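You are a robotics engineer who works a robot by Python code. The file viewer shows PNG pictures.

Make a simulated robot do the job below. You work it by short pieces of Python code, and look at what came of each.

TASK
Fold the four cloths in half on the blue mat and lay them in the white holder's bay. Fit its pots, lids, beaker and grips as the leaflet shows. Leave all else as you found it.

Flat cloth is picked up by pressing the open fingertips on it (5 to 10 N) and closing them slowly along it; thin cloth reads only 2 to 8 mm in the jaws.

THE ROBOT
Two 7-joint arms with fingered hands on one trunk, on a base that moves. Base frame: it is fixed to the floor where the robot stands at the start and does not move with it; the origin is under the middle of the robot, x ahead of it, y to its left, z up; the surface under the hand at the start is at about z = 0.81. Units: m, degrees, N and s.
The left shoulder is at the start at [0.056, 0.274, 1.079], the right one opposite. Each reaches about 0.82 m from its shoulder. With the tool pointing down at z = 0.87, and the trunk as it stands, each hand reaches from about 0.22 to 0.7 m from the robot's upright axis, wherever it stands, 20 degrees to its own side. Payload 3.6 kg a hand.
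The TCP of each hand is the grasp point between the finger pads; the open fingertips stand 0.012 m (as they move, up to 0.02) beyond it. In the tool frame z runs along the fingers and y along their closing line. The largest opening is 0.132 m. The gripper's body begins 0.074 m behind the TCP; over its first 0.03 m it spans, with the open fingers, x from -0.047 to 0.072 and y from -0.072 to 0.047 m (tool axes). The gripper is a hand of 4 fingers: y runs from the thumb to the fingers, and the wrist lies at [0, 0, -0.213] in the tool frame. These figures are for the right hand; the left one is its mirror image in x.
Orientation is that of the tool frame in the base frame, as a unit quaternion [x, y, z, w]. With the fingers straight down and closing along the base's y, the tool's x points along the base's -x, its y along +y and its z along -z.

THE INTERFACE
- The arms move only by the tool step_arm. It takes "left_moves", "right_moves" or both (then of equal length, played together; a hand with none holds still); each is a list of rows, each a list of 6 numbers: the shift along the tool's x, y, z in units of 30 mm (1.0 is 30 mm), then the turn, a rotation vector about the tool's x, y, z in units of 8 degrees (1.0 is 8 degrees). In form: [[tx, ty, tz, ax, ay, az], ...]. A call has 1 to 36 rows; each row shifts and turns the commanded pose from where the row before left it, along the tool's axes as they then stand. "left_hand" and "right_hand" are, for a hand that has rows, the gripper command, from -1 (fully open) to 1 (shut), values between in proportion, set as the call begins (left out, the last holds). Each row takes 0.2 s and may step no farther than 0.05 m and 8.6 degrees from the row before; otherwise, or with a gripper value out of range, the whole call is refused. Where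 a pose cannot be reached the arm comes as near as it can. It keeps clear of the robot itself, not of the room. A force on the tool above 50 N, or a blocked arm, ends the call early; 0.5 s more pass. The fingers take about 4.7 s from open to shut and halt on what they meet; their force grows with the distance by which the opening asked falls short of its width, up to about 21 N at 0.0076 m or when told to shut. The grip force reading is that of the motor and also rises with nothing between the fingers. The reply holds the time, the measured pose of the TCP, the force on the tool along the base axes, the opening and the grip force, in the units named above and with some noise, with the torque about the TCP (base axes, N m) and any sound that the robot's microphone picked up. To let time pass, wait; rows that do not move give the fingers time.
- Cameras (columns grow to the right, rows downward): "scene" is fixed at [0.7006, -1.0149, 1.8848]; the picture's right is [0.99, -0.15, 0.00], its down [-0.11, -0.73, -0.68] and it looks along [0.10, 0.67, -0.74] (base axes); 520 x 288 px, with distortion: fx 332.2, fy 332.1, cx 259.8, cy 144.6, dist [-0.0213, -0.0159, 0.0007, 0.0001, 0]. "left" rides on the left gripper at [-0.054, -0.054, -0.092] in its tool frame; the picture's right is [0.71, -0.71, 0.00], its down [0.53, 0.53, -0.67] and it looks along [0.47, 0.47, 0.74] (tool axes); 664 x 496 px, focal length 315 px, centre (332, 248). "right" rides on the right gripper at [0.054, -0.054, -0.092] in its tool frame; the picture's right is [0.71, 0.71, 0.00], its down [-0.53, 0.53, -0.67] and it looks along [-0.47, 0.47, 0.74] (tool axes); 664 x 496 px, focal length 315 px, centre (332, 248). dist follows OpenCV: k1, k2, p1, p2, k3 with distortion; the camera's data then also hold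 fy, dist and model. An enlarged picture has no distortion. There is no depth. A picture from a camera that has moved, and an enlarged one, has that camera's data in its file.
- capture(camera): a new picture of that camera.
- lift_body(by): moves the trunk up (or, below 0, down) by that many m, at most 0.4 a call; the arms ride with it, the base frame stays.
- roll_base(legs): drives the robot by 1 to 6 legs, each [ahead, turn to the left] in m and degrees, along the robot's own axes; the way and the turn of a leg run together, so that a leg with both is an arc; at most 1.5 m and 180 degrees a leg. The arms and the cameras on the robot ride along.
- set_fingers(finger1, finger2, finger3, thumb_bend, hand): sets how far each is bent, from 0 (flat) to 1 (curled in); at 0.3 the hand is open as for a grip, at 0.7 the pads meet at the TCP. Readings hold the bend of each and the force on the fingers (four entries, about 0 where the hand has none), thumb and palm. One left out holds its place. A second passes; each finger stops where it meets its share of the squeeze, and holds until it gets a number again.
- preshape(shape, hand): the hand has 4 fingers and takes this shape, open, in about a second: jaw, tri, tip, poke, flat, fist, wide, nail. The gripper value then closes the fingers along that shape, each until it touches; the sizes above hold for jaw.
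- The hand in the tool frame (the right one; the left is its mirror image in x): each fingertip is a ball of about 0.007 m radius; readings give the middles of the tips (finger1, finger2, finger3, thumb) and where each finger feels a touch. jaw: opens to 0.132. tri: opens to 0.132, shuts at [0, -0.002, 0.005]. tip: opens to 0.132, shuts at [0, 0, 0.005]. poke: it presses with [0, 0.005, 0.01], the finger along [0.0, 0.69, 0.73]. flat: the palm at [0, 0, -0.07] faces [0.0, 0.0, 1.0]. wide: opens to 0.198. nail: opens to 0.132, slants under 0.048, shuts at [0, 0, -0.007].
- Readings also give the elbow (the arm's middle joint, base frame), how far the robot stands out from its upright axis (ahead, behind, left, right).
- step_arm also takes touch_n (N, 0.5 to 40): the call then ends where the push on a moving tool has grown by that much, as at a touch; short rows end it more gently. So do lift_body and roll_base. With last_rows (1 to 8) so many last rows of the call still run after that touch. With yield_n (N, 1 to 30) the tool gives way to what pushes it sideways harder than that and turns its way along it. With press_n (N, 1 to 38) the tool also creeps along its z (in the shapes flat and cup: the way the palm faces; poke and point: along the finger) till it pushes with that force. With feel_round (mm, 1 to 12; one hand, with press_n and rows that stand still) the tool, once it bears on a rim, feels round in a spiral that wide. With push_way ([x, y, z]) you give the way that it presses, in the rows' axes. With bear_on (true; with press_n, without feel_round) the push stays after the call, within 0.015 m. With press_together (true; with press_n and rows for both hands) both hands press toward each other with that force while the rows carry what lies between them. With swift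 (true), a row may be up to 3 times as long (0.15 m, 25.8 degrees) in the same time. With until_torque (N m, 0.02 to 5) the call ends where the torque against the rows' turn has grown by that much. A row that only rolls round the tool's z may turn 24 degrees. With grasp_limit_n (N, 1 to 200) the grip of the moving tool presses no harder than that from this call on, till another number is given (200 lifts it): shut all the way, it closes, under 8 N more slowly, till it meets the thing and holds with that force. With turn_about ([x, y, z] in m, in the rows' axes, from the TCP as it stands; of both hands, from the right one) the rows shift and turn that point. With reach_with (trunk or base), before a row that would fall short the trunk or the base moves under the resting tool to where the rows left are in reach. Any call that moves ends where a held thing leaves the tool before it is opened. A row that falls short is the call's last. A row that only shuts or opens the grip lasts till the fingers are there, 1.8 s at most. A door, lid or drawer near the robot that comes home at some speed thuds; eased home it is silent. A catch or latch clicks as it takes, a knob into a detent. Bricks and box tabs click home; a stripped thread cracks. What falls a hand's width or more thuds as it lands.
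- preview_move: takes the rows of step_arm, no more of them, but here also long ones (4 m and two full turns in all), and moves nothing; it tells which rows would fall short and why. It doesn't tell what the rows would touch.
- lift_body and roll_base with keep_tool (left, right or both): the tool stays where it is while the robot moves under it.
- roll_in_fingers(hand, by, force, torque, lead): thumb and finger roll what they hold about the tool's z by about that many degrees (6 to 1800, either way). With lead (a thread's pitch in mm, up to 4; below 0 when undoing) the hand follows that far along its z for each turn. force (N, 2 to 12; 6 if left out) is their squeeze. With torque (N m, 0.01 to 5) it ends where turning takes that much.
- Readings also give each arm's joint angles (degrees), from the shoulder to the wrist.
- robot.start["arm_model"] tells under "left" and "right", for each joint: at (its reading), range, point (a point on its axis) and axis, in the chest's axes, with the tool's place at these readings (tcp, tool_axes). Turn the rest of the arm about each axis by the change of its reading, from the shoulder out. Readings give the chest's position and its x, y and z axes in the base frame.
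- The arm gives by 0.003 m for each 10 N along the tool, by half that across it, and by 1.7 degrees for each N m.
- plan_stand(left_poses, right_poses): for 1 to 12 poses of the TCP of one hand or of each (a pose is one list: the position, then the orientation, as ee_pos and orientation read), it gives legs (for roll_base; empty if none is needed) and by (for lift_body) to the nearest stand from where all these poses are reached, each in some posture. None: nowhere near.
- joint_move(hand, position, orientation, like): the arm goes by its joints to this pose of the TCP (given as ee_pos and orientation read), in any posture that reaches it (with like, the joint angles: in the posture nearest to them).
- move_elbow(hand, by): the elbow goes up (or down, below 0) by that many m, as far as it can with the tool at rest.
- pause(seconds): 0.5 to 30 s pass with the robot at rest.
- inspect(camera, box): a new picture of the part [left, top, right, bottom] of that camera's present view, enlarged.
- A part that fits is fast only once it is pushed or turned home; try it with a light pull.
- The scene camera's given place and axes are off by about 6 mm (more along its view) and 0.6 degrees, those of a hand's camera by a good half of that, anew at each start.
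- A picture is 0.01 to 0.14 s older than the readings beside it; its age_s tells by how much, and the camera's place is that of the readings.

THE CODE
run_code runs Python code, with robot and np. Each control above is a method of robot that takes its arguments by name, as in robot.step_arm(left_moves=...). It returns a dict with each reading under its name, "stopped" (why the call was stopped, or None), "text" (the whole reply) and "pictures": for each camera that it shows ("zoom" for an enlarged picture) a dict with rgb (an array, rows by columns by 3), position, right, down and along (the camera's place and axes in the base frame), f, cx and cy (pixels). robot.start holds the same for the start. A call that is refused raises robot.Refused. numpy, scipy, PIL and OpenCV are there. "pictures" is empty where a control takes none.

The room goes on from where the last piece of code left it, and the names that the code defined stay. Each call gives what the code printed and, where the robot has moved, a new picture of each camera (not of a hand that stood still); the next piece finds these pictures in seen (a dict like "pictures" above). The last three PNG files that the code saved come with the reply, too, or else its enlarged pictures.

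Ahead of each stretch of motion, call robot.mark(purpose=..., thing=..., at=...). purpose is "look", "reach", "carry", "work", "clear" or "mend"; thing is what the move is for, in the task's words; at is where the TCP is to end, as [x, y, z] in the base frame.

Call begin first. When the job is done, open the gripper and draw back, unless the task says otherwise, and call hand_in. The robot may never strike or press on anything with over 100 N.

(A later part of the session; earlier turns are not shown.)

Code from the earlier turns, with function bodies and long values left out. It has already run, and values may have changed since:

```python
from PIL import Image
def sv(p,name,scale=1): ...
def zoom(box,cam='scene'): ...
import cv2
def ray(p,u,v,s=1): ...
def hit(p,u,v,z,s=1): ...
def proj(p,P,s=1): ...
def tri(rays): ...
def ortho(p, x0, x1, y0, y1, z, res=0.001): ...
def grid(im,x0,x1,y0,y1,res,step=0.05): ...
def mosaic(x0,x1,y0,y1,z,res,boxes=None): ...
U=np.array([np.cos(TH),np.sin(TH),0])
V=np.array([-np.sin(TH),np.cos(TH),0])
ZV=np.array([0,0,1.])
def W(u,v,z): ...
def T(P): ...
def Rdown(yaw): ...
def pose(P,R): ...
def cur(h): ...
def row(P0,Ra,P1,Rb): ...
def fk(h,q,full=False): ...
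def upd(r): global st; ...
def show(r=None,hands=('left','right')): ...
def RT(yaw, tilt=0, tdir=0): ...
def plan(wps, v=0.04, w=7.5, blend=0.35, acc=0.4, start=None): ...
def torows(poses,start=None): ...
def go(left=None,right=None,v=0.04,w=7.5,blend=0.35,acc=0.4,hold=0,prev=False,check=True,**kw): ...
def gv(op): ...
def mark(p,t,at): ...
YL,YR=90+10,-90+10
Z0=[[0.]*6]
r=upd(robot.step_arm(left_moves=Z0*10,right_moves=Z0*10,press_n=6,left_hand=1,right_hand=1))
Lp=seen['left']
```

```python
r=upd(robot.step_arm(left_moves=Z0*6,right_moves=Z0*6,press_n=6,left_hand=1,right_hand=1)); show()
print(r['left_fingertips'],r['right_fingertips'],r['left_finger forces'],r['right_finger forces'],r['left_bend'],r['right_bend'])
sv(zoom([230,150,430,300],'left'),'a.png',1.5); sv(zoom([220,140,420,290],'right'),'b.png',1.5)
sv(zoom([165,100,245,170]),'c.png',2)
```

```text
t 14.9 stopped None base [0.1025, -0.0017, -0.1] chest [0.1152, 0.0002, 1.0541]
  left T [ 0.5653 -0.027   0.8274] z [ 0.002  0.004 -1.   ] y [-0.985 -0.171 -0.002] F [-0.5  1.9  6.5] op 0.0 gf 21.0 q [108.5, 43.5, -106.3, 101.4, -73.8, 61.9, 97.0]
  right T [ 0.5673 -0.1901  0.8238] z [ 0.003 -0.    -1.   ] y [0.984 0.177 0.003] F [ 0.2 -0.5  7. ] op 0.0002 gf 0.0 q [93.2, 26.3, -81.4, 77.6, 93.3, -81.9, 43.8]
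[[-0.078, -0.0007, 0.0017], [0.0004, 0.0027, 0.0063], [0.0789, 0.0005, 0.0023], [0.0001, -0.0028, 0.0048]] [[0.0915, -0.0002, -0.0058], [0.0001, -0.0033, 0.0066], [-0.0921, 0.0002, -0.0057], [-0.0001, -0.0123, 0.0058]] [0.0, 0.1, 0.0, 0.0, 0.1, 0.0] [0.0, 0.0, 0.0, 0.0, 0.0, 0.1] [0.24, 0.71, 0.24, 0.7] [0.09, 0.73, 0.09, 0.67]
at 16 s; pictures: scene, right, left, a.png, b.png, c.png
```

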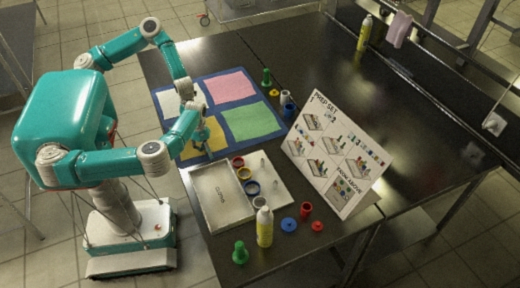

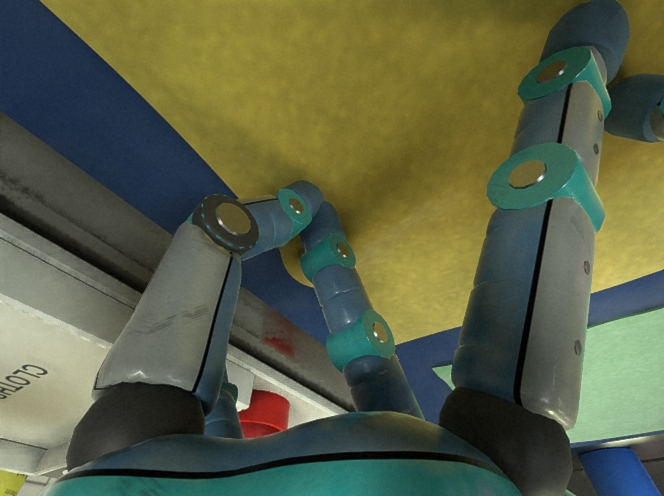

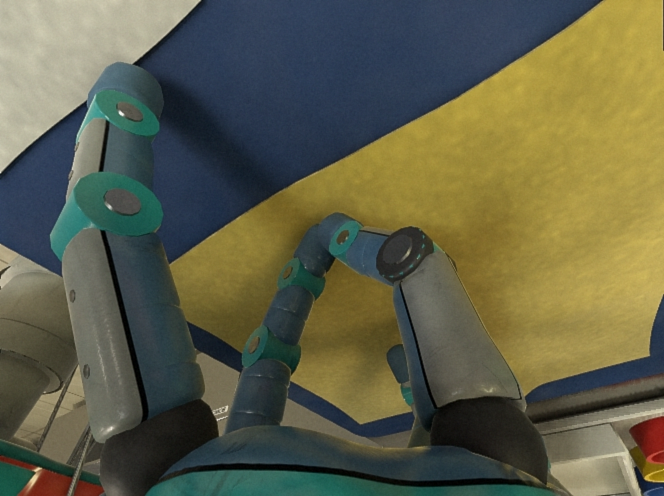

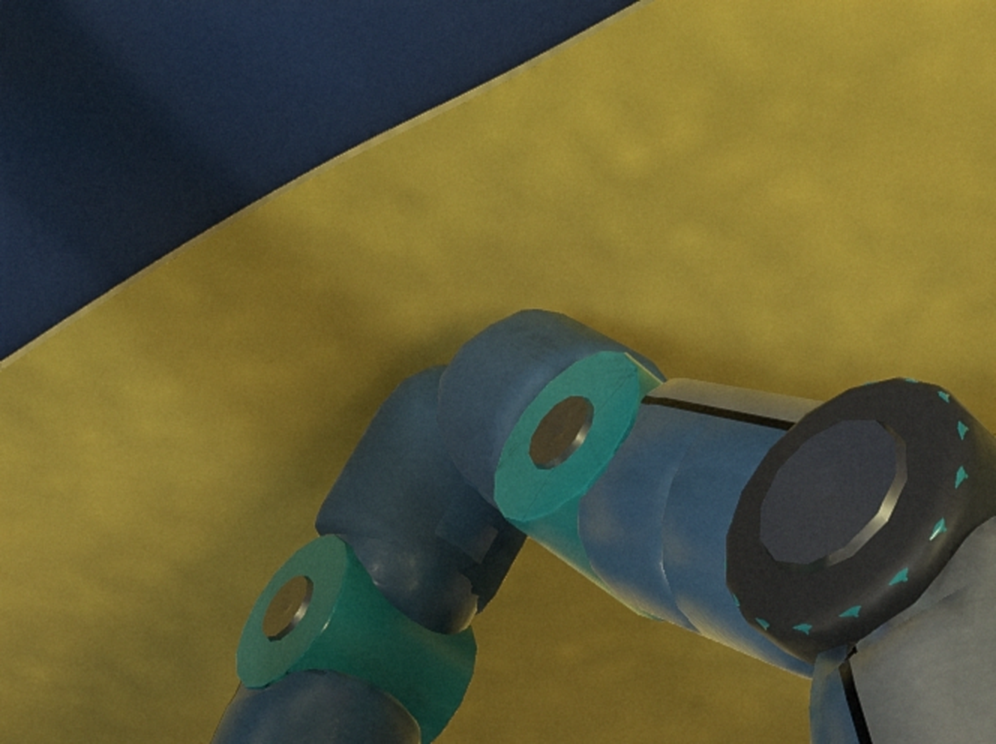

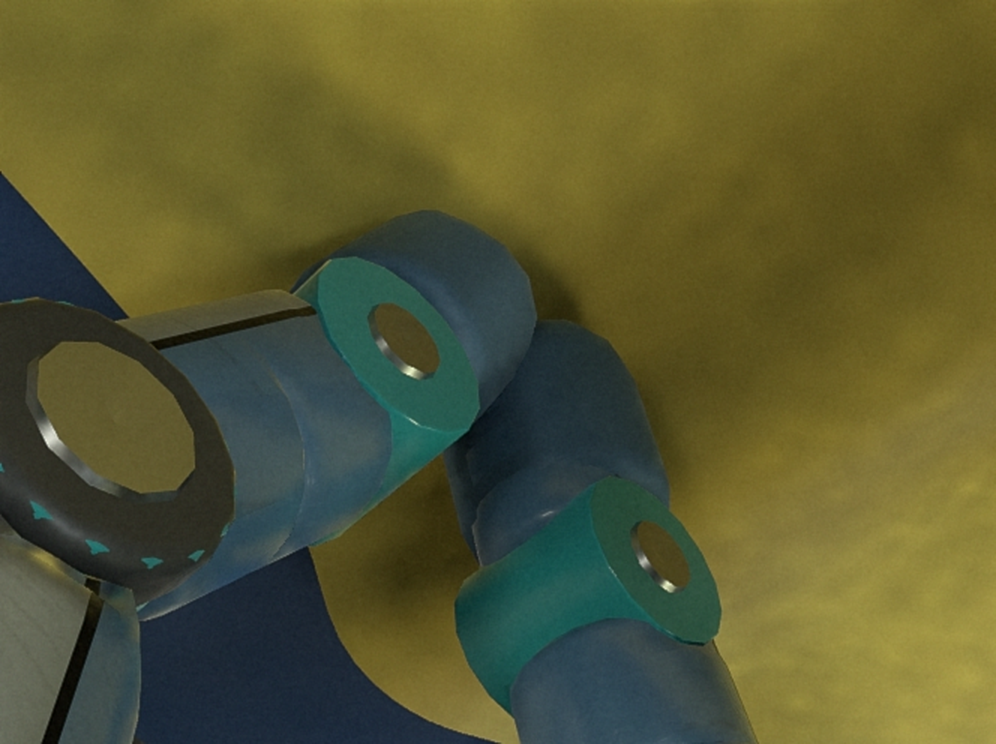

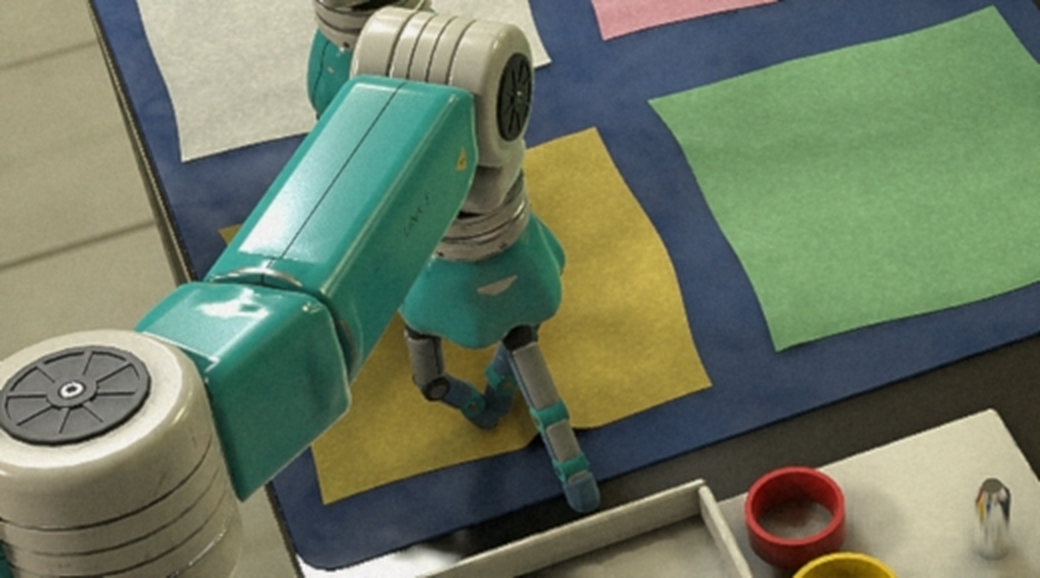

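```python
PL,RL=cur('left'); PR,RR=cur('right')
r=go(left=[(PL+0.022*ZV,RT(YL))],right=[(PR+0.025*ZV,RT(YR))],v=0.008); show()
print(r['left_fingertips'],r['right_fingertips'],r['left_finger forces'],r['right_finger forces'],r['left_bend'],r['right_bend'])
sv(zoom([165,100,245,170]),'c.png',2)
```

```text
t 20.2 stopped None base [0.1025, -0.0017, -0.1] chest [0.1164, 0.0002, 1.054]
  left T [ 0.5652 -0.0271  0.8466] z [ 0.003  0.006 -1.   ] y [-0.985 -0.174 -0.004] F [ 0.5 -0.1  0.5] op 0.0 gf 3.1 q [110.1, 44.7, -105.2, 102.0, -72.1, 63.8, 96.4]
  right T [ 0.5679 -0.1905  0.8453] z [-0.001 -0.001 -1.   ] y [ 0.984  0.177 -0.002] F [-0.  -0.1  0.1] op 0.0008 gf 2.8 q [94.8, 27.1, -80.0, 78.0, 94.7, -84.0, 43.8]
[[-0.0865, -0.0003, -0.001], [0.0002, 0.0051, 0.0051], [0.0864, 0.0001, -0.0015], [-0.0007, -0.0055, 0.0052]] [[0.0872, 0.0, -0.0029], [-0.0001, 0.0029, 0.0041], [-0.086, -0.0005, -0.0008], [0.0008, -0.0069, 0.0046]] [0.0, 0.1, 0.1, 0.1, 0.0, 0.0] [0.0, 0.0, 0.0, 0.0, 0.0, 0.0] [0.17, 0.71, 0.17, 0.69] [0.15, 0.72, 0.17, 0.69]
at 20 s; pictures: scene, right, left, c.png
```

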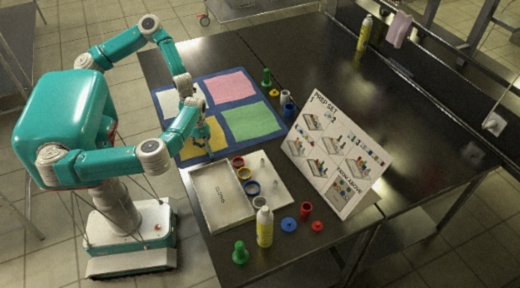

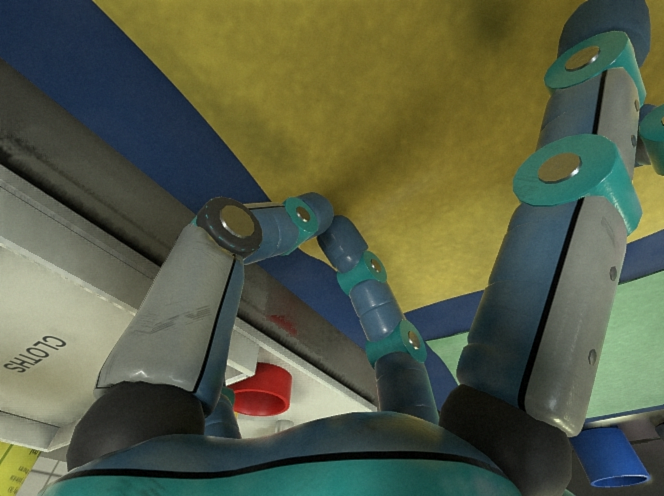

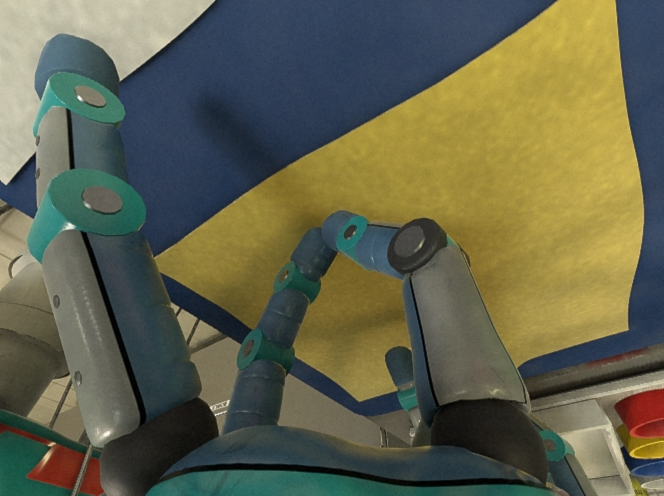

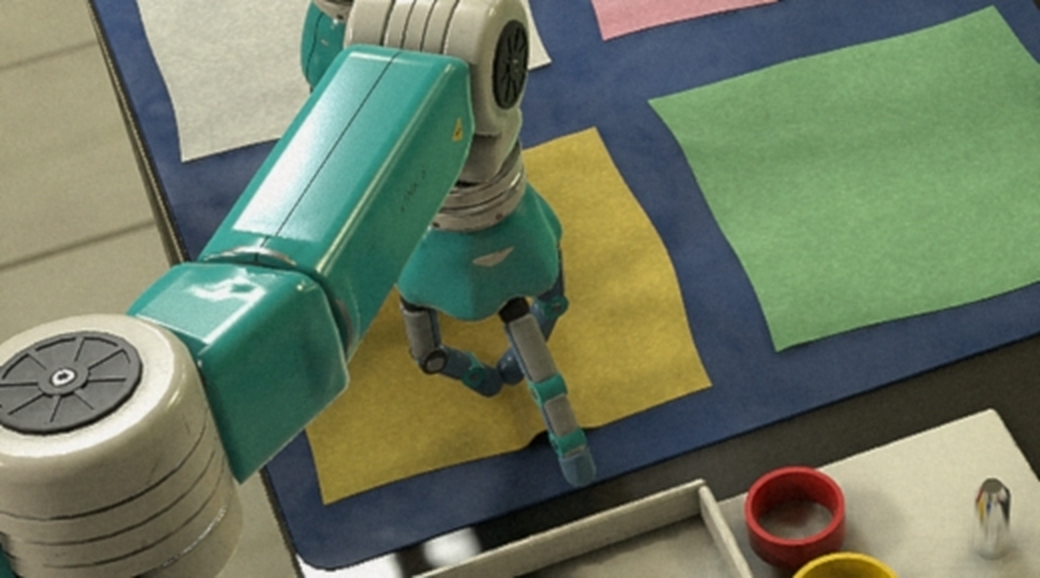

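```python
mark('mend','yellow cloth',W(0.566,-0.028,0.826))
r=upd(robot.step_arm(left_moves=Z0,right_moves=Z0,left_hand=gv(0.085),right_hand=gv(0.085))); show()
r=go(left=[(W(0.566,-0.030,0.831),RT(YL))],right=[(W(0.567,-0.188,0.828),RT(YR))],v=0.012,check=False,hold=3); show()
r=upd(robot.step_arm(left_moves=Z0*4,right_moves=Z0*4,press_n=7)); show()
ims=[]
def snap():
    a=robot.capture(camera='left')['pictures']['left']['rgb']; b=robot.capture(camera='right')['pictures']['right']['rgb']
    return np.hstack([a,b])
for op in (0.065,0.045):
    r=upd(robot.step_arm(left_moves=Z0,right_moves=Z0,press_n=7,left_hand=gv(op),right_hand=gv(op))); show()
    print(r['left_fingertips'],r['right_fingertips'])
    ims.append(snap())
Image.fromarray(np.vstack(ims).astype(np.uint8)).save('a.png')
sv(zoom([165,100,245,170]),'c.png',2)
```

```text
t 21.5 stopped None base [0.1025, -0.0017, -0.1] chest [0.1164, 0.0002, 1.054]
  left T [ 0.5652 -0.0268  0.8462] z [ 0.003  0.006 -1.   ] y [-0.985 -0.174 -0.004] F [0.6 0.  0.3] op 0.0876 gf 0.1 q [110.1, 44.7, -105.2, 102.0, -72.1, 63.8, 96.5]
  right T [ 0.5679 -0.1904  0.8451] z [-0.001 -0.001 -1.   ] y [ 0.984  0.178 -0.002] F [ 0.1 -0.1  0. ] op 0.0861 gf 0.0 q [94.8, 27.1, -80.0, 78.0, 94.7, -84.0, 43.8]
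t 22.9 stopped None base [0.1025, -0.0017, -0.1] chest [0.1163, 0.0002, 1.054]
  left T [ 0.5661 -0.0302  0.8307] z [-0.001 -0.001 -1.   ] y [-0.985 -0.174  0.002] F [0.1 0.1 0.2] op 0.0861 gf 0.1 q [108.4, 43.5, -105.6, 101.1, -73.3, 62.3, 96.6]
  right T [ 0.5656 -0.1881  0.8274] z [-0.001  0.001 -1.   ] y [ 0.986  0.17  -0.001] F [-0.1  0.   0.2] op 0.0848 gf 0.0 q [93.3, 26.4, -80.7, 78.2, 93.3, -82.7, 44.9]
t 24.1 stopped None base [0.1025, -0.0017, -0.1] chest [0.1154, -0.0001, 1.0542]
  left T [ 0.5658 -0.0304  0.8258] z [-0.004 -0.004 -1.   ] y [-0.985 -0.171  0.005] F [0.6 1.8 7.8] op 0.0855 gf 0.0 q [107.8, 43.2, -105.8, 100.8, -73.8, 61.9, 96.6]
  right T [ 0.5663 -0.1881  0.8231] z [ 0.003  0.003 -1.   ] y [0.986 0.169 0.003] F [ 0.  -1.8  8.4] op 0.0855 gf 0.0 q [92.8, 26.1, -80.9, 77.9, 92.6, -82.1, 44.8]
t 25.9 stopped stopped in row 1 (left hand): the held thing left the tool; the commanded pose is now the measured one base [0.1025, -0.0017, -0.1] chest [0.1158, -0.0002, 1.0541]
  left T [ 0.5652 -0.0313  0.8257] z [-0.    -0.003 -1.   ] y [-0.985 -0.174  0.001] F [0.1 0.5 7. ] op 0.0607 gf 0.1 q [108.0, 43.1, -105.9, 101.1, -74.0, 61.7, 97.1]
  right T [ 0.5654 -0.1875  0.8202] z [-0.001  0.001 -1.   ] y [ 0.986  0.17  -0.001] F [-0.5 -0.3  0.5] op 0.0227 gf 9.8 q [92.6, 25.9, -81.0, 77.8, 92.7, -82.2, 44.8]
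[[-0.0962, 0.0003, -0.0088], [-0.0001, 0.0357, 0.0039], [0.0953, -0.0004, -0.0091], [-0.0006, -0.0364, 0.0051]] [[0.0843, -0.0008, -0.001], [0.0, 0.0108, -0.0005], [-0.083, -0.0002, 0.0004], [0.0003, -0.0125, 0.0008]]
t 27.7 stopped stopped in row 1 (left hand): the held thing left the tool; the commanded pose is now the measured one base [0.1025, -0.0017, -0.1] chest [0.116, -0.0001, 1.054]
  left T [ 0.565  -0.0309  0.8253] z [-0.002 -0.004 -1.   ] y [-0.985 -0.174  0.002] F [-0.6  0.1  4.8] op 0.0745 gf 0.0 q [107.9, 43.2, -105.9, 101.2, -74.0, 61.7, 97.1]
  right T [ 0.5662 -0.1879  0.823 ] z [-0.004  0.002 -1.   ] y [ 0.985  0.17  -0.004] F [ 0.1 -0.   0. ] op 0.0309 gf 13.6 q [92.8, 26.0, -80.8, 77.7, 92.9, -82.5, 44.7]
[[-0.0952, 0.0004, -0.0092], [-0.0002, 0.025, 0.0039], [0.0948, -0.0001, -0.0089], [0.0007, -0.0247, 0.0037]] [[0.0894, -0.0004, -0.0036], [-0.0004, 0.0059, -0.0035], [-0.0839, -0.0008, -0.0005], [0.0001, -0.0134, -0.0003]]
at 29 s; pictures: scene, right, left, a.png, c.png
```

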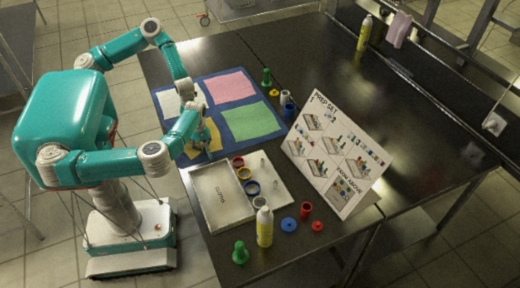

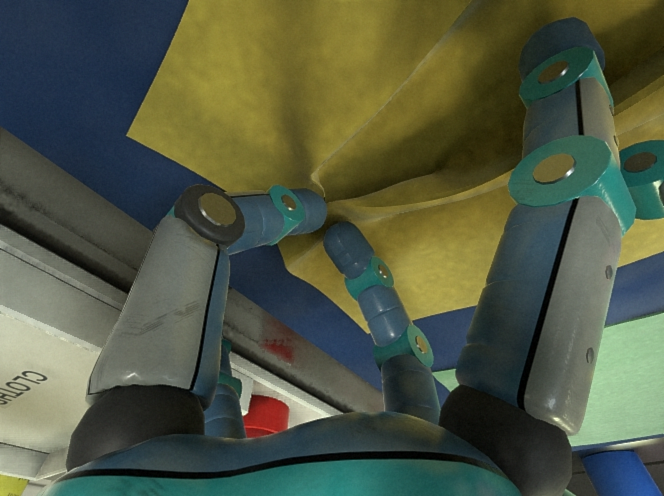

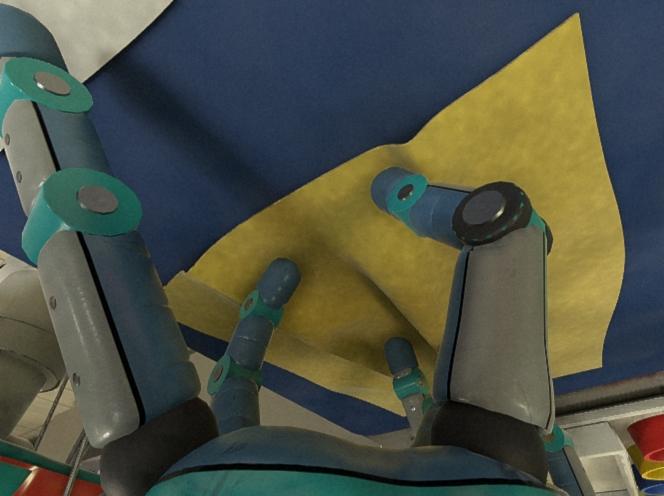

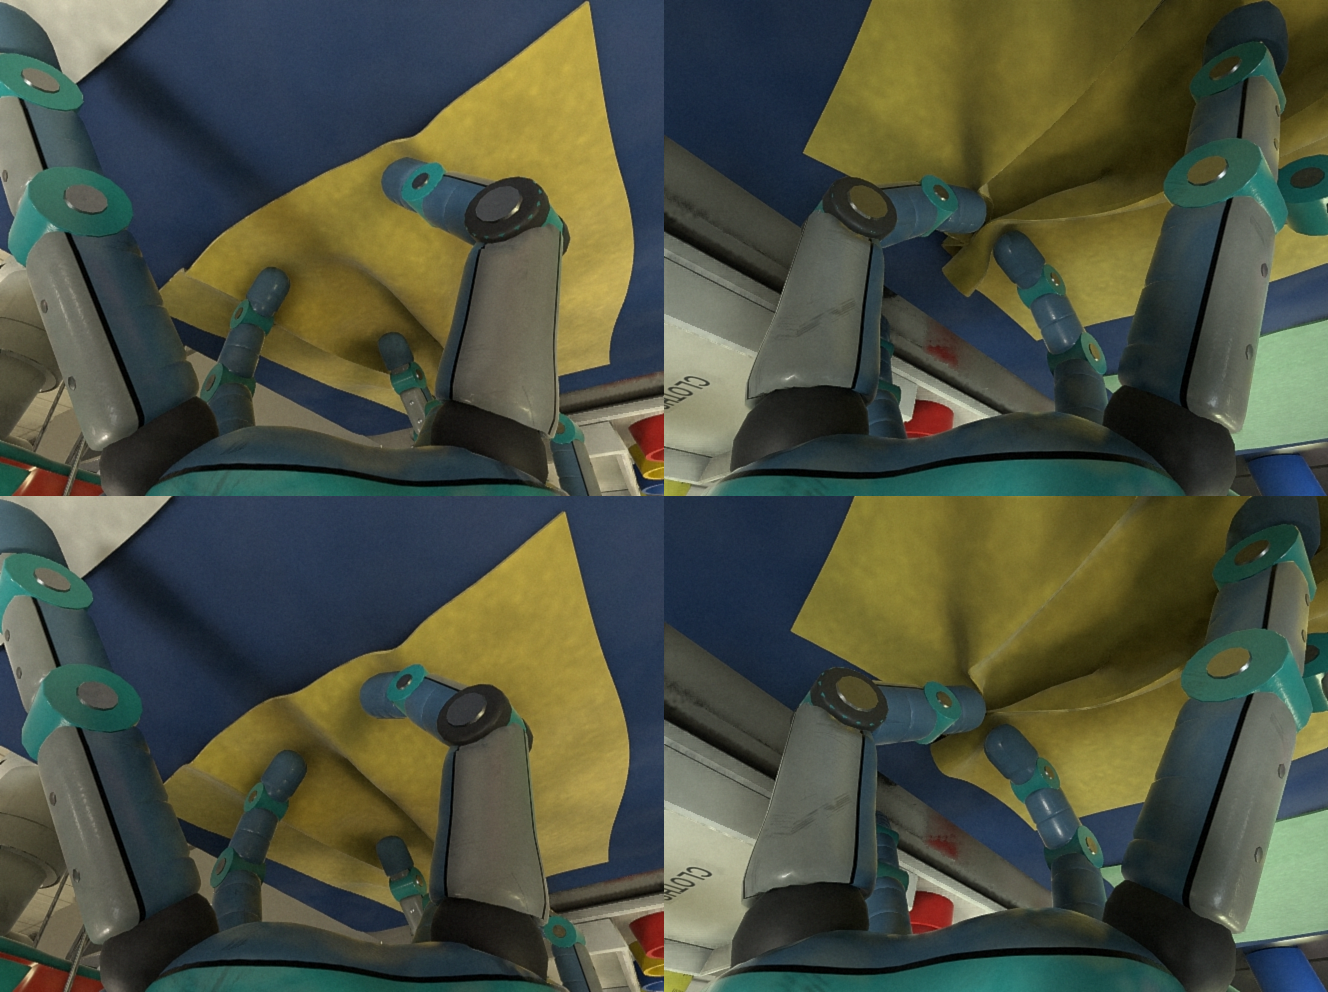

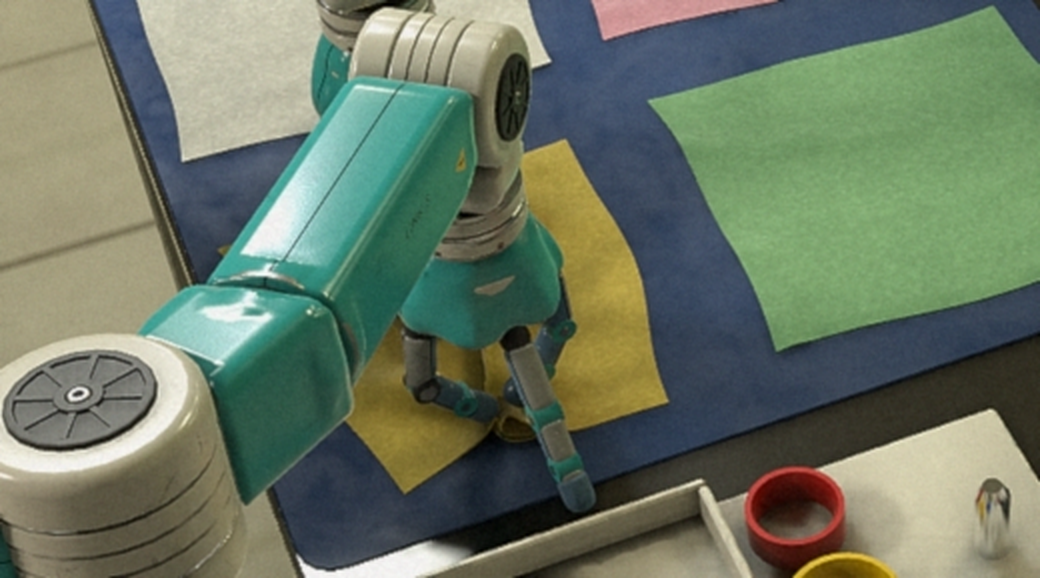

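```python
ims=[]
r=upd(robot.step_arm(left_moves=Z0*3,right_moves=Z0*3,press_n=6,left_hand=1,right_hand=1)); show()
print(r['left_fingertips'],r['right_fingertips'],r['left_finger forces'],r['right_finger forces'])
sv(zoom([165,100,245,170]),'c.png',2)
```

```text
t 34.5 stopped None base [0.1025, -0.0017, -0.1] chest [0.1156, 0.0, 1.0541]
  left T [ 0.5659 -0.0307  0.8269] z [-0.    -0.003 -1.   ] y [-0.985 -0.174  0.001] F [0.3 1.1 7.6] op 0.0441 gf 0.0 q [107.9, 43.2, -105.7, 101.0, -73.9, 61.9, 96.9]
  right T [ 0.5666 -0.1874  0.8207] z [ 0.002  0.004 -1.   ] y [0.986 0.17  0.002] F [1.2 0.3 6.4] op 0.008 gf 21.0 q [92.4, 25.9, -80.7, 77.6, 92.5, -82.2, 44.6]
[[-0.0952, 0.0004, -0.0092], [-0.0004, 0.0289, 0.0058], [0.0948, -0.0001, -0.0089], [0.0003, -0.0301, 0.0061]] [[0.0761, -0.0002, 0.0028], [0.0001, 0.0013, 0.0012], [-0.0839, -0.0008, -0.0005], [-0.0006, -0.0054, 0.0014]] [0.0, 0.0, 0.1, 0.0, 0.0, 0.0] [0.0, 0.0, 0.0, 0.0, 0.1, 0.0]
at 34 s; pictures: scene, left, c.png
```

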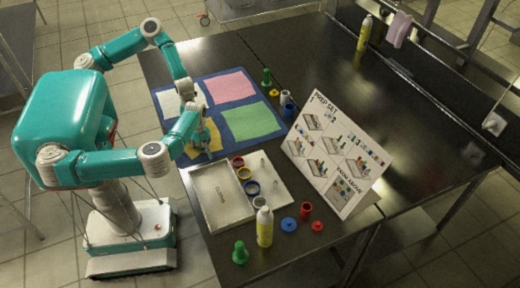

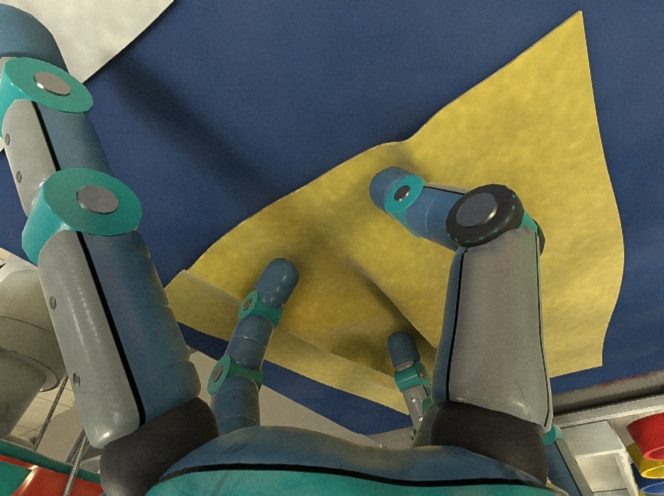

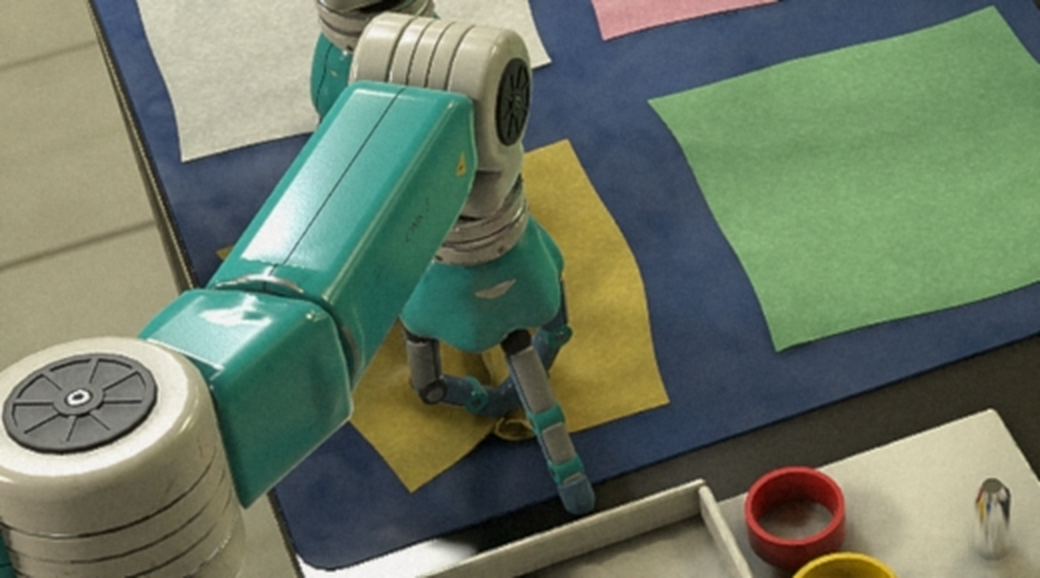

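```python
r=upd(robot.step_arm(left_moves=Z0*3,press_n=5,left_hand=1)); show()
print(r['left_fingertips'],r['left_bend'],r['left_finger forces'])
sv(robot.capture(camera='right')['pictures']['right'],'c.png')
```

```text
t 35.2 stopped None base [0.1025, -0.0017, -0.1] chest [0.1158, 0.0, 1.054]
  left T [ 0.5658 -0.0307  0.827 ] z [-0.002 -0.004 -1.   ] y [-0.985 -0.174  0.002] F [1.  0.9 5.7] op 0.0435 gf 0.1 q [107.9, 43.3, -105.7, 101.0, -73.8, 62.0, 96.9]
  right T [ 0.5667 -0.1874  0.8207] z [-0.001  0.004 -1.   ] y [ 0.986  0.17  -0.   ] F [1.  0.1 6.7] op 0.008 gf 20.6 q [92.5, 25.9, -80.7, 77.6, 92.5, -82.2, 44.6]
[[-0.0952, 0.0004, -0.0092], [-0.0004, 0.0289, 0.0058], [0.0948, -0.0001, -0.0089], [0.0003, -0.0301, 0.0061]] [0.06, 0.56, 0.06, 0.57] [0.0, 0.1, 0.0, 0.0, 0.0, 0.0]
at 35 s; pictures: scene, c.png
```

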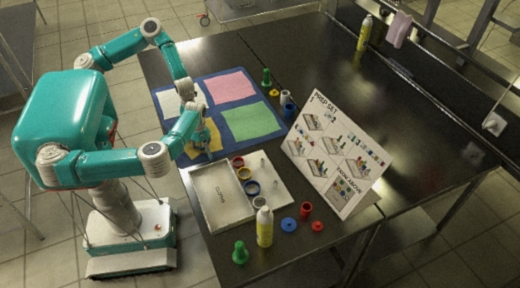

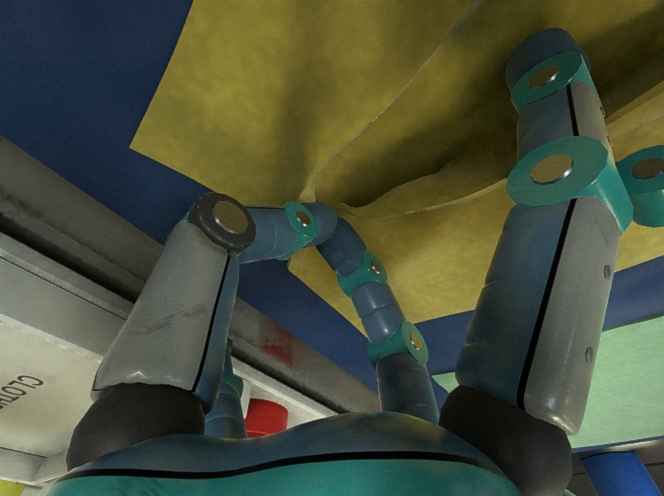

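```python
r=upd(robot.step_arm(left_moves=Z0*6,press_n=2.5,left_hand=0.95)); show()
print(r['left_fingertips'],r['left_bend'],r['left_finger forces'])
sv(robot.capture(camera='left')['pictures']['left'],'c.png')
```

```text
t 41.4 stopped None base [0.1025, -0.0017, -0.1] chest [0.1159, 0.0, 1.054]
  left T [ 0.566  -0.0302  0.8267] z [-0.    -0.003 -1.   ] y [-0.985 -0.174  0.001] F [0.  0.1 2.1] op 0.0449 gf 0.1 q [107.9, 43.3, -105.7, 101.0, -74.0, 62.0, 96.9]
  right T [ 0.5667 -0.1874  0.8207] z [-0.001  0.004 -1.   ] y [ 0.986  0.17  -0.   ] F [0.8 0.4 7. ] op 0.008 gf 20.8 q [92.5, 25.9, -80.7, 77.6, 92.5, -82.2, 44.6]
[[-0.0952, 0.0004, -0.0092], [0.0002, 0.0293, 0.0048], [0.0948, -0.0001, -0.0089], [0.0001, -0.0287, 0.0053]] [0.06, 0.56, 0.06, 0.57] [0.1, 0.0, 0.1, 0.0, 0.0, 0.0]
at 41 s; pictures: scene, c.png
```

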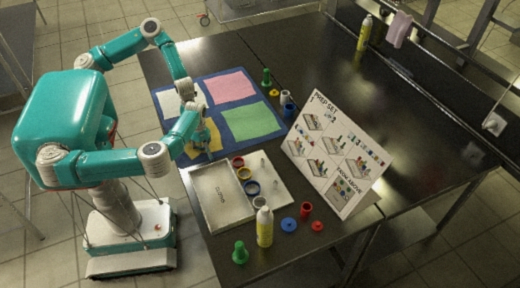

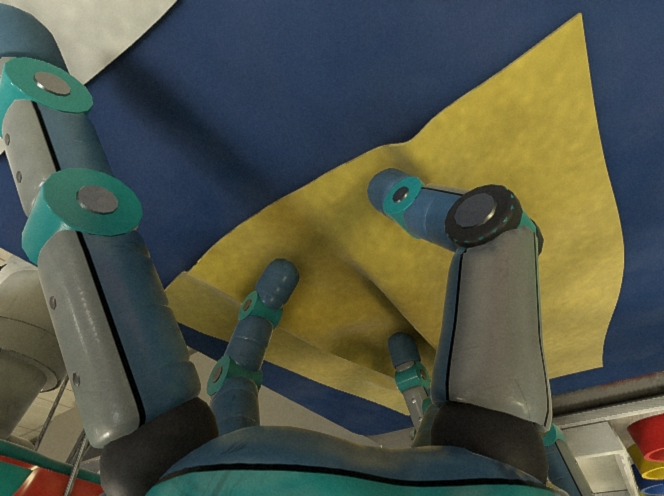

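```python
print(r['text'])
sv(zoom([230,120,460,330],'left'),'a.png',1.5)
```

```text
t: 41.4
left_ee_pos: [0.5539, 0.1202, 0.8267]
left_orientation: [0.845, -0.535, 0.001, 0.001]
left_force: [0.0, 0.1, 2.1]
left_mean force: [0.44, -0.05, 2.68]
left_wrist_torque: [-0.04, -0.02, -0.01]
left_opening: 0.0449
left_grasp_force: 0.1
left_shape: tip
left_bend: [0.06, 0.56, 0.06, 0.57]
left_finger forces: [0.1, 0.0, 0.1, 0.0, 0.0, 0.0]
left_fingertips: [[-0.0952, 0.0004, -0.0092], [0.0002, 0.0293, 0.0048], [0.0948, -0.0001, -0.0089], [0.0001, -0.0287, 0.0053]]
left_joint angles: [107.9, 43.3, -105.7, 101.0, -74.0, 62.0, 96.9]
left_elbow: [0.445, 0.3569, 1.1688]
right_ee_pos: [0.5961, -0.0312, 0.8207]
right_orientation: [0.537, 0.844, 0.001, -0.002]
right_force: [0.7, 0.6, 7.0]
right_mean force: [0.63, 0.49, 6.84]
right_wrist_torque: [0.02, 0.01, 0.0]
right_opening: 0.008
right_grasp_force: 20.8
right_shape: tip
right_bend: [0.27, 0.73, 0.17, 0.68]
right_finger forces: [0.1, 0.0, 0.1, 0.1, 0.0, 0.1]
right_fingertips: [[0.0761, -0.0002, 0.0028], [0.0001, 0.0013, 0.0012], [-0.0839, -0.0008, -0.0005], [-0.0006, -0.0054, 0.0014]]
right_joint angles: [92.5, 25.9, -80.7, 77.6, 92.5, -82.2, 44.6]
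right_elbow: [0.4691, -0.2898, 1.0719]
left joints allow a turn about the tool's z of: [270.0, -110.0]
trunk travel left (down, up): [-0.331, 0.345]
robot x, y, heading: [0.1025, -0.0017, -0.1]
stands out: [0.54, 0.26, 0.43, 0.36]
chest position: [0.1159, 0.0, 1.054]
chest axes: [[0.9972, -0.002, -0.0743], [0.002, 1.0, 0.0], [0.0743, -0.0001, 0.9972]]
at 41 s; pictures: a.png
```

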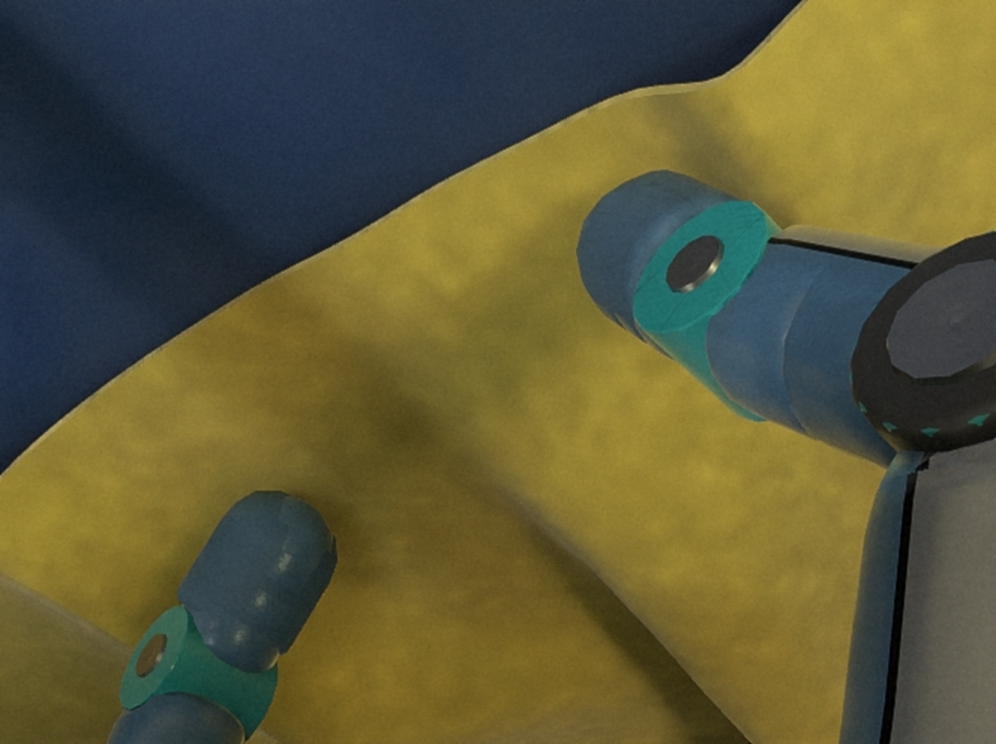

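```python
r=upd(robot.step_arm(left_moves=Z0*2,left_hand=1)); show()
print(r['left_fingertips'],r['left_bend'],r['left_finger forces'])
sv(robot.capture(camera='left')['pictures']['left'],'c.png')
```

```text
t 46.8 stopped None base [0.1025, -0.0017, -0.1] chest [0.116, 0.0, 1.054]
  left T [ 0.5656 -0.0301  0.8268] z [-0.001 -0.001 -1.   ] y [-0.985 -0.171  0.002] F [ 0.3 -0.4  0.9] op 0.0454 gf 0.1 q [107.9, 43.3, -105.7, 101.1, -73.9, 62.0, 96.9]
  right T [ 0.5667 -0.1874  0.8207] z [-0.001  0.004 -1.   ] y [ 0.986  0.17  -0.   ] F [0.6 0.4 7. ] op 0.008 gf 20.8 q [92.5, 25.9, -80.7, 77.6, 92.5, -82.2, 44.6]
[[-0.0952, 0.0004, -0.0092], [0.0002, 0.0293, 0.0048], [0.0948, -0.0001, -0.0089], [0.0001, -0.0287, 0.0053]] [0.06, 0.57, 0.06, 0.56] [0.0, 0.1, 0.1, 0.1, 0.1, 0.0]
at 47 s; pictures: scene, c.png
```

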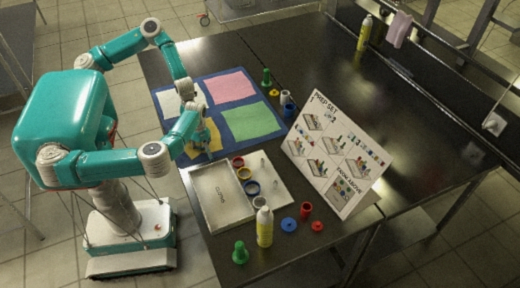

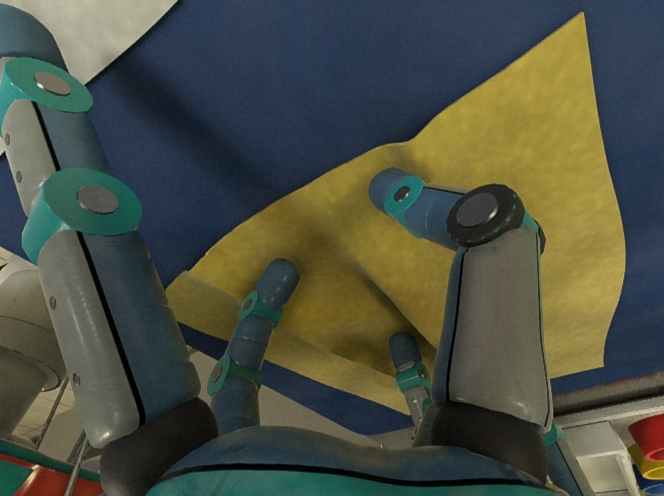

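```python
Lp=robot.capture(camera='left')['pictures']['left']; Rp=robot.capture(camera='right')['pictures']['right']
print('L',[T(hit(Lp,*a,0.817)) for a in ((583,12),(604,367),(166,290),(186,271),(410,141),(270,207))])
print('R',[T(hit(Rp,*a,0.817)) for a in ((131,149),(193,0),(366,335))])
def orthoT(p,u0,u1,v0,v1,z,res=0.0005):
    us=np.arange(u1,u0,-res); vs=np.arange(v1,v0,-res)
    A,B=np.meshgrid(us,vs,indexing='ij'); P=A.reshape(-1,1)*U+B.reshape(-1,1)*V+z*ZV
    uv=proj(p,P).reshape(A.shape+(2,)).astype(np.float32)
    uv[((P-p['position'])@p['along']).reshape(A.shape)<=0]=-10
    return cv2.remap(p['rgb'].astype(np.uint8),uv[...,0],uv[...,1],cv2.INTER_CUBIC)
def top(ps,u0,u1,v0,v1,z,res=0.0006,step=0.05,name='a.png'):
    Image.fromarray(np.hstack([grid(orthoT(p,u0,u1,v0,v1,z,res),u0,u1,v0,v1,res,step) for p in ps])).save(name)
top([Lp,Rp,zoom([165,100,245,170])],0.42,0.72,-0.26,0.04,0.817)
```

```text
L [array([ 0.6575, -0.012 ,  0.817 ]), array([ 0.643 , -0.2317,  0.817 ]), array([ 0.4745, -0.0176,  0.817 ]), array([ 0.4937, -0.0146,  0.817 ]), array([ 0.6058, -0.0177,  0.817 ]), array([ 0.5499, -0.0105,  0.817 ])]
R [array([ 0.5033, -0.2209,  0.817 ]), array([ 0.4905, -0.1744,  0.817 ]), array([ 0.6369, -0.2147,  0.817 ])]
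at 47 s; pictures: a.png
```

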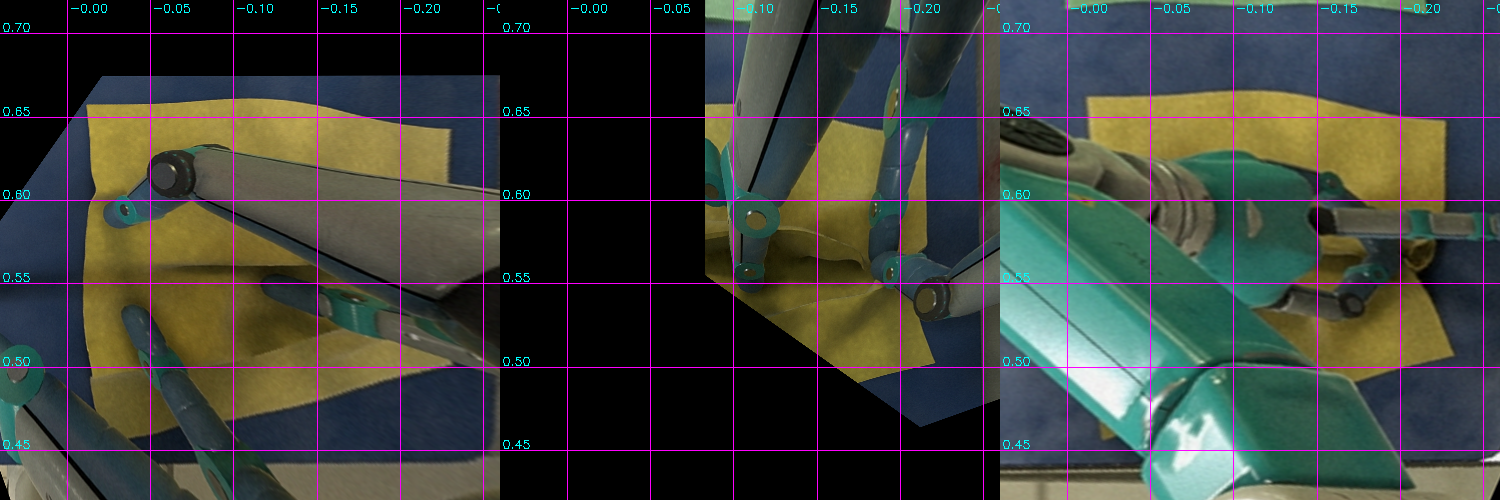

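```python
mark('mend','yellow cloth',W(0.559,-0.033,0.826))
r=go(left=[(W(0.562,-0.031,0.840),RT(YL))],v=0.012,check=False)
r=upd(robot.step_arm(left_moves=Z0,left_hand=gv(0.085))); show(hands=['left'])
r=go(left=[(W(0.559,-0.033,0.829),RT(YL))],v=0.012,check=False); 
r=upd(robot.step_arm(left_moves=Z0*4,press_n=7)); show(hands=['left'])
sv(robot.capture(camera='left')['pictures']['left'],'a.png')
r=upd(robot.step_arm(left_moves=Z0*10,press_n=7,left_hand=1)); show()
print(r['left_fingertips'],r['left_bend'],r['left_finger forces'])
```

```text
t 48.7 stopped None base [0.1025, -0.0017, -0.1] chest [0.116, 0.0, 1.054]
  left T [ 0.5624 -0.0314  0.8387] z [-0.001 -0.001 -1.   ] y [-0.985 -0.174  0.002] F [-0.3 -0.   0.1] op 0.0838 gf 0.1 q [109.1, 43.9, -104.9, 101.8, -72.8, 63.1, 97.1]
t 50.8 stopped None base [0.1025, -0.0017, -0.1] chest [0.1156, 0.0, 1.0541]
  left T [ 0.5582 -0.0331  0.8259] z [-0.004 -0.004 -1.   ] y [-0.985 -0.174  0.005] F [0.4 1.1 8. ] op 0.0842 gf 0.1 q [108.0, 43.0, -105.5, 102.1, -74.3, 61.7, 98.4]
t 54.7 stopped None base [0.1025, -0.0017, -0.1] chest [0.1159, 0.0, 1.0541]
  left T [ 0.5588 -0.0324  0.8239] z [-0.    -0.003 -1.   ] y [-0.985 -0.174  0.001] F [0.9 0.3 1.3] op 0.0491 gf 20.7 q [107.9, 42.9, -105.6, 102.2, -74.7, 61.6, 98.6]
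  right T [ 0.5664 -0.1874  0.8207] z [-0.001  0.004 -1.   ] y [ 0.986  0.17  -0.   ] F [-0.6 -0.4  7.8] op 0.008 gf 20.9 q [92.5, 25.9, -80.7, 77.6, 92.5, -82.2, 44.6]
[[-0.0937, -0.0006, -0.0065], [-0.0005, -0.0108, 0.0009], [0.0929, 0.0002, -0.0058], [-0.0004, -0.021, 0.0027]] [0.09, 0.77, 0.08, 0.6] [0.0, 0.0, 0.0, 0.1, 0.0, 0.0]
at 55 s; pictures: scene, left, a.png
```

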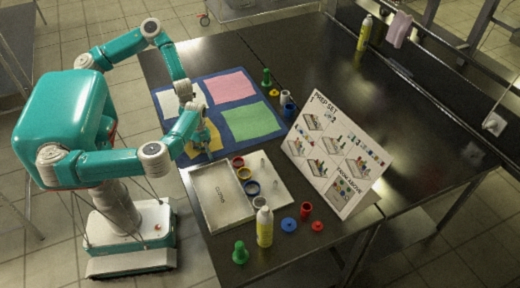

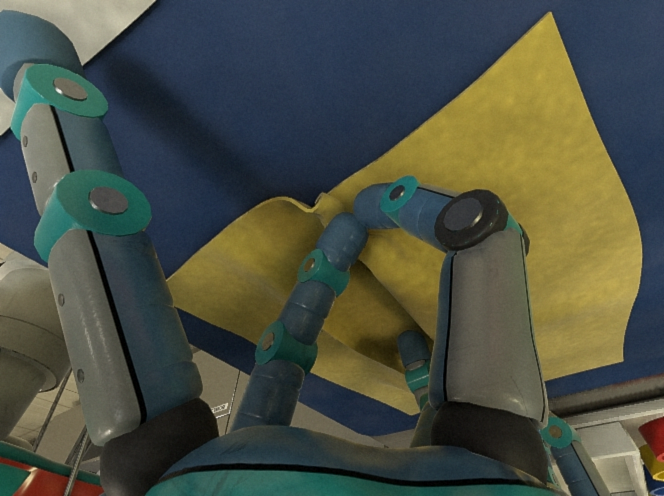

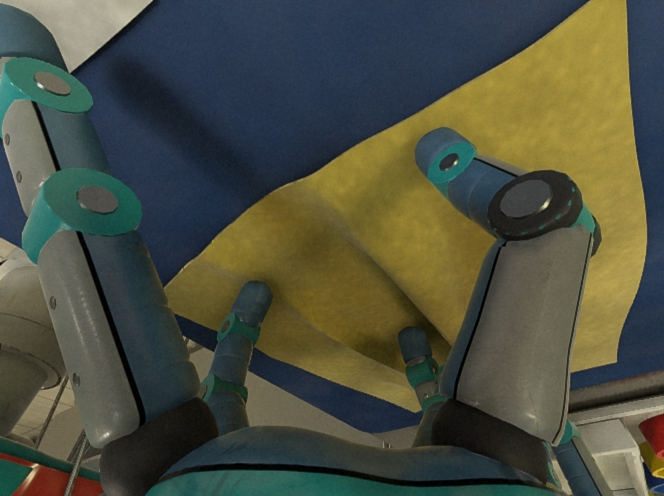

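```python
mark('work','yellow cloth',W(0.56,-0.033,0.86))
PL,RL=cur('left'); PR,RR=cur('right')
r=go(left=[(W(0.555,-0.033,0.858),RT(YL))],right=[(W(0.567,-0.1874,0.858),RT(YR))],v=0.008,check=False); show()
print(r['left_fingertips'],r['right_fingertips'])
sv(zoom([165,100,245,170]),'c.png',2)
```

```text
STOPPED stopped in row 4 (left hand): the held thing left the tool; the commanded pose is now the measured one
t 55.8 stopped stopped in row 4 (left hand): the held thing left the tool; the commanded pose is now the measured one base [0.1025, -0.0017, -0.1] chest [0.1163, 0.0, 1.054]
  left T [ 0.5565 -0.0331  0.8398] z [-0.001 -0.001 -1.   ] y [-0.985 -0.174  0.002] F [0.5 0.2 0.1] op 0.0065 gf 0.2 q [109.3, 43.9, -104.6, 102.9, -73.2, 63.1, 98.4]
  right T [ 0.567  -0.1873  0.8371] z [-0.001  0.001 -1.   ] y [ 0.986  0.17  -0.001] F [-0.2 -0.1 -0.2] op 0.0061 gf 0.0 q [93.8, 26.4, -79.7, 77.9, 93.5, -83.9, 44.7]
[[-0.0895, 0.0, -0.0031], [-0.0002, -0.0047, 0.0048], [0.0942, 0.0001, -0.0068], [-0.0001, -0.0192, 0.0052]] [[0.0799, 0.0001, 0.0023], [0.0, 0.0031, 0.002], [-0.0843, 0.0005, -0.0013], [-0.0004, -0.0072, 0.0028]]
at 56 s; pictures: scene, right, left, c.png
```

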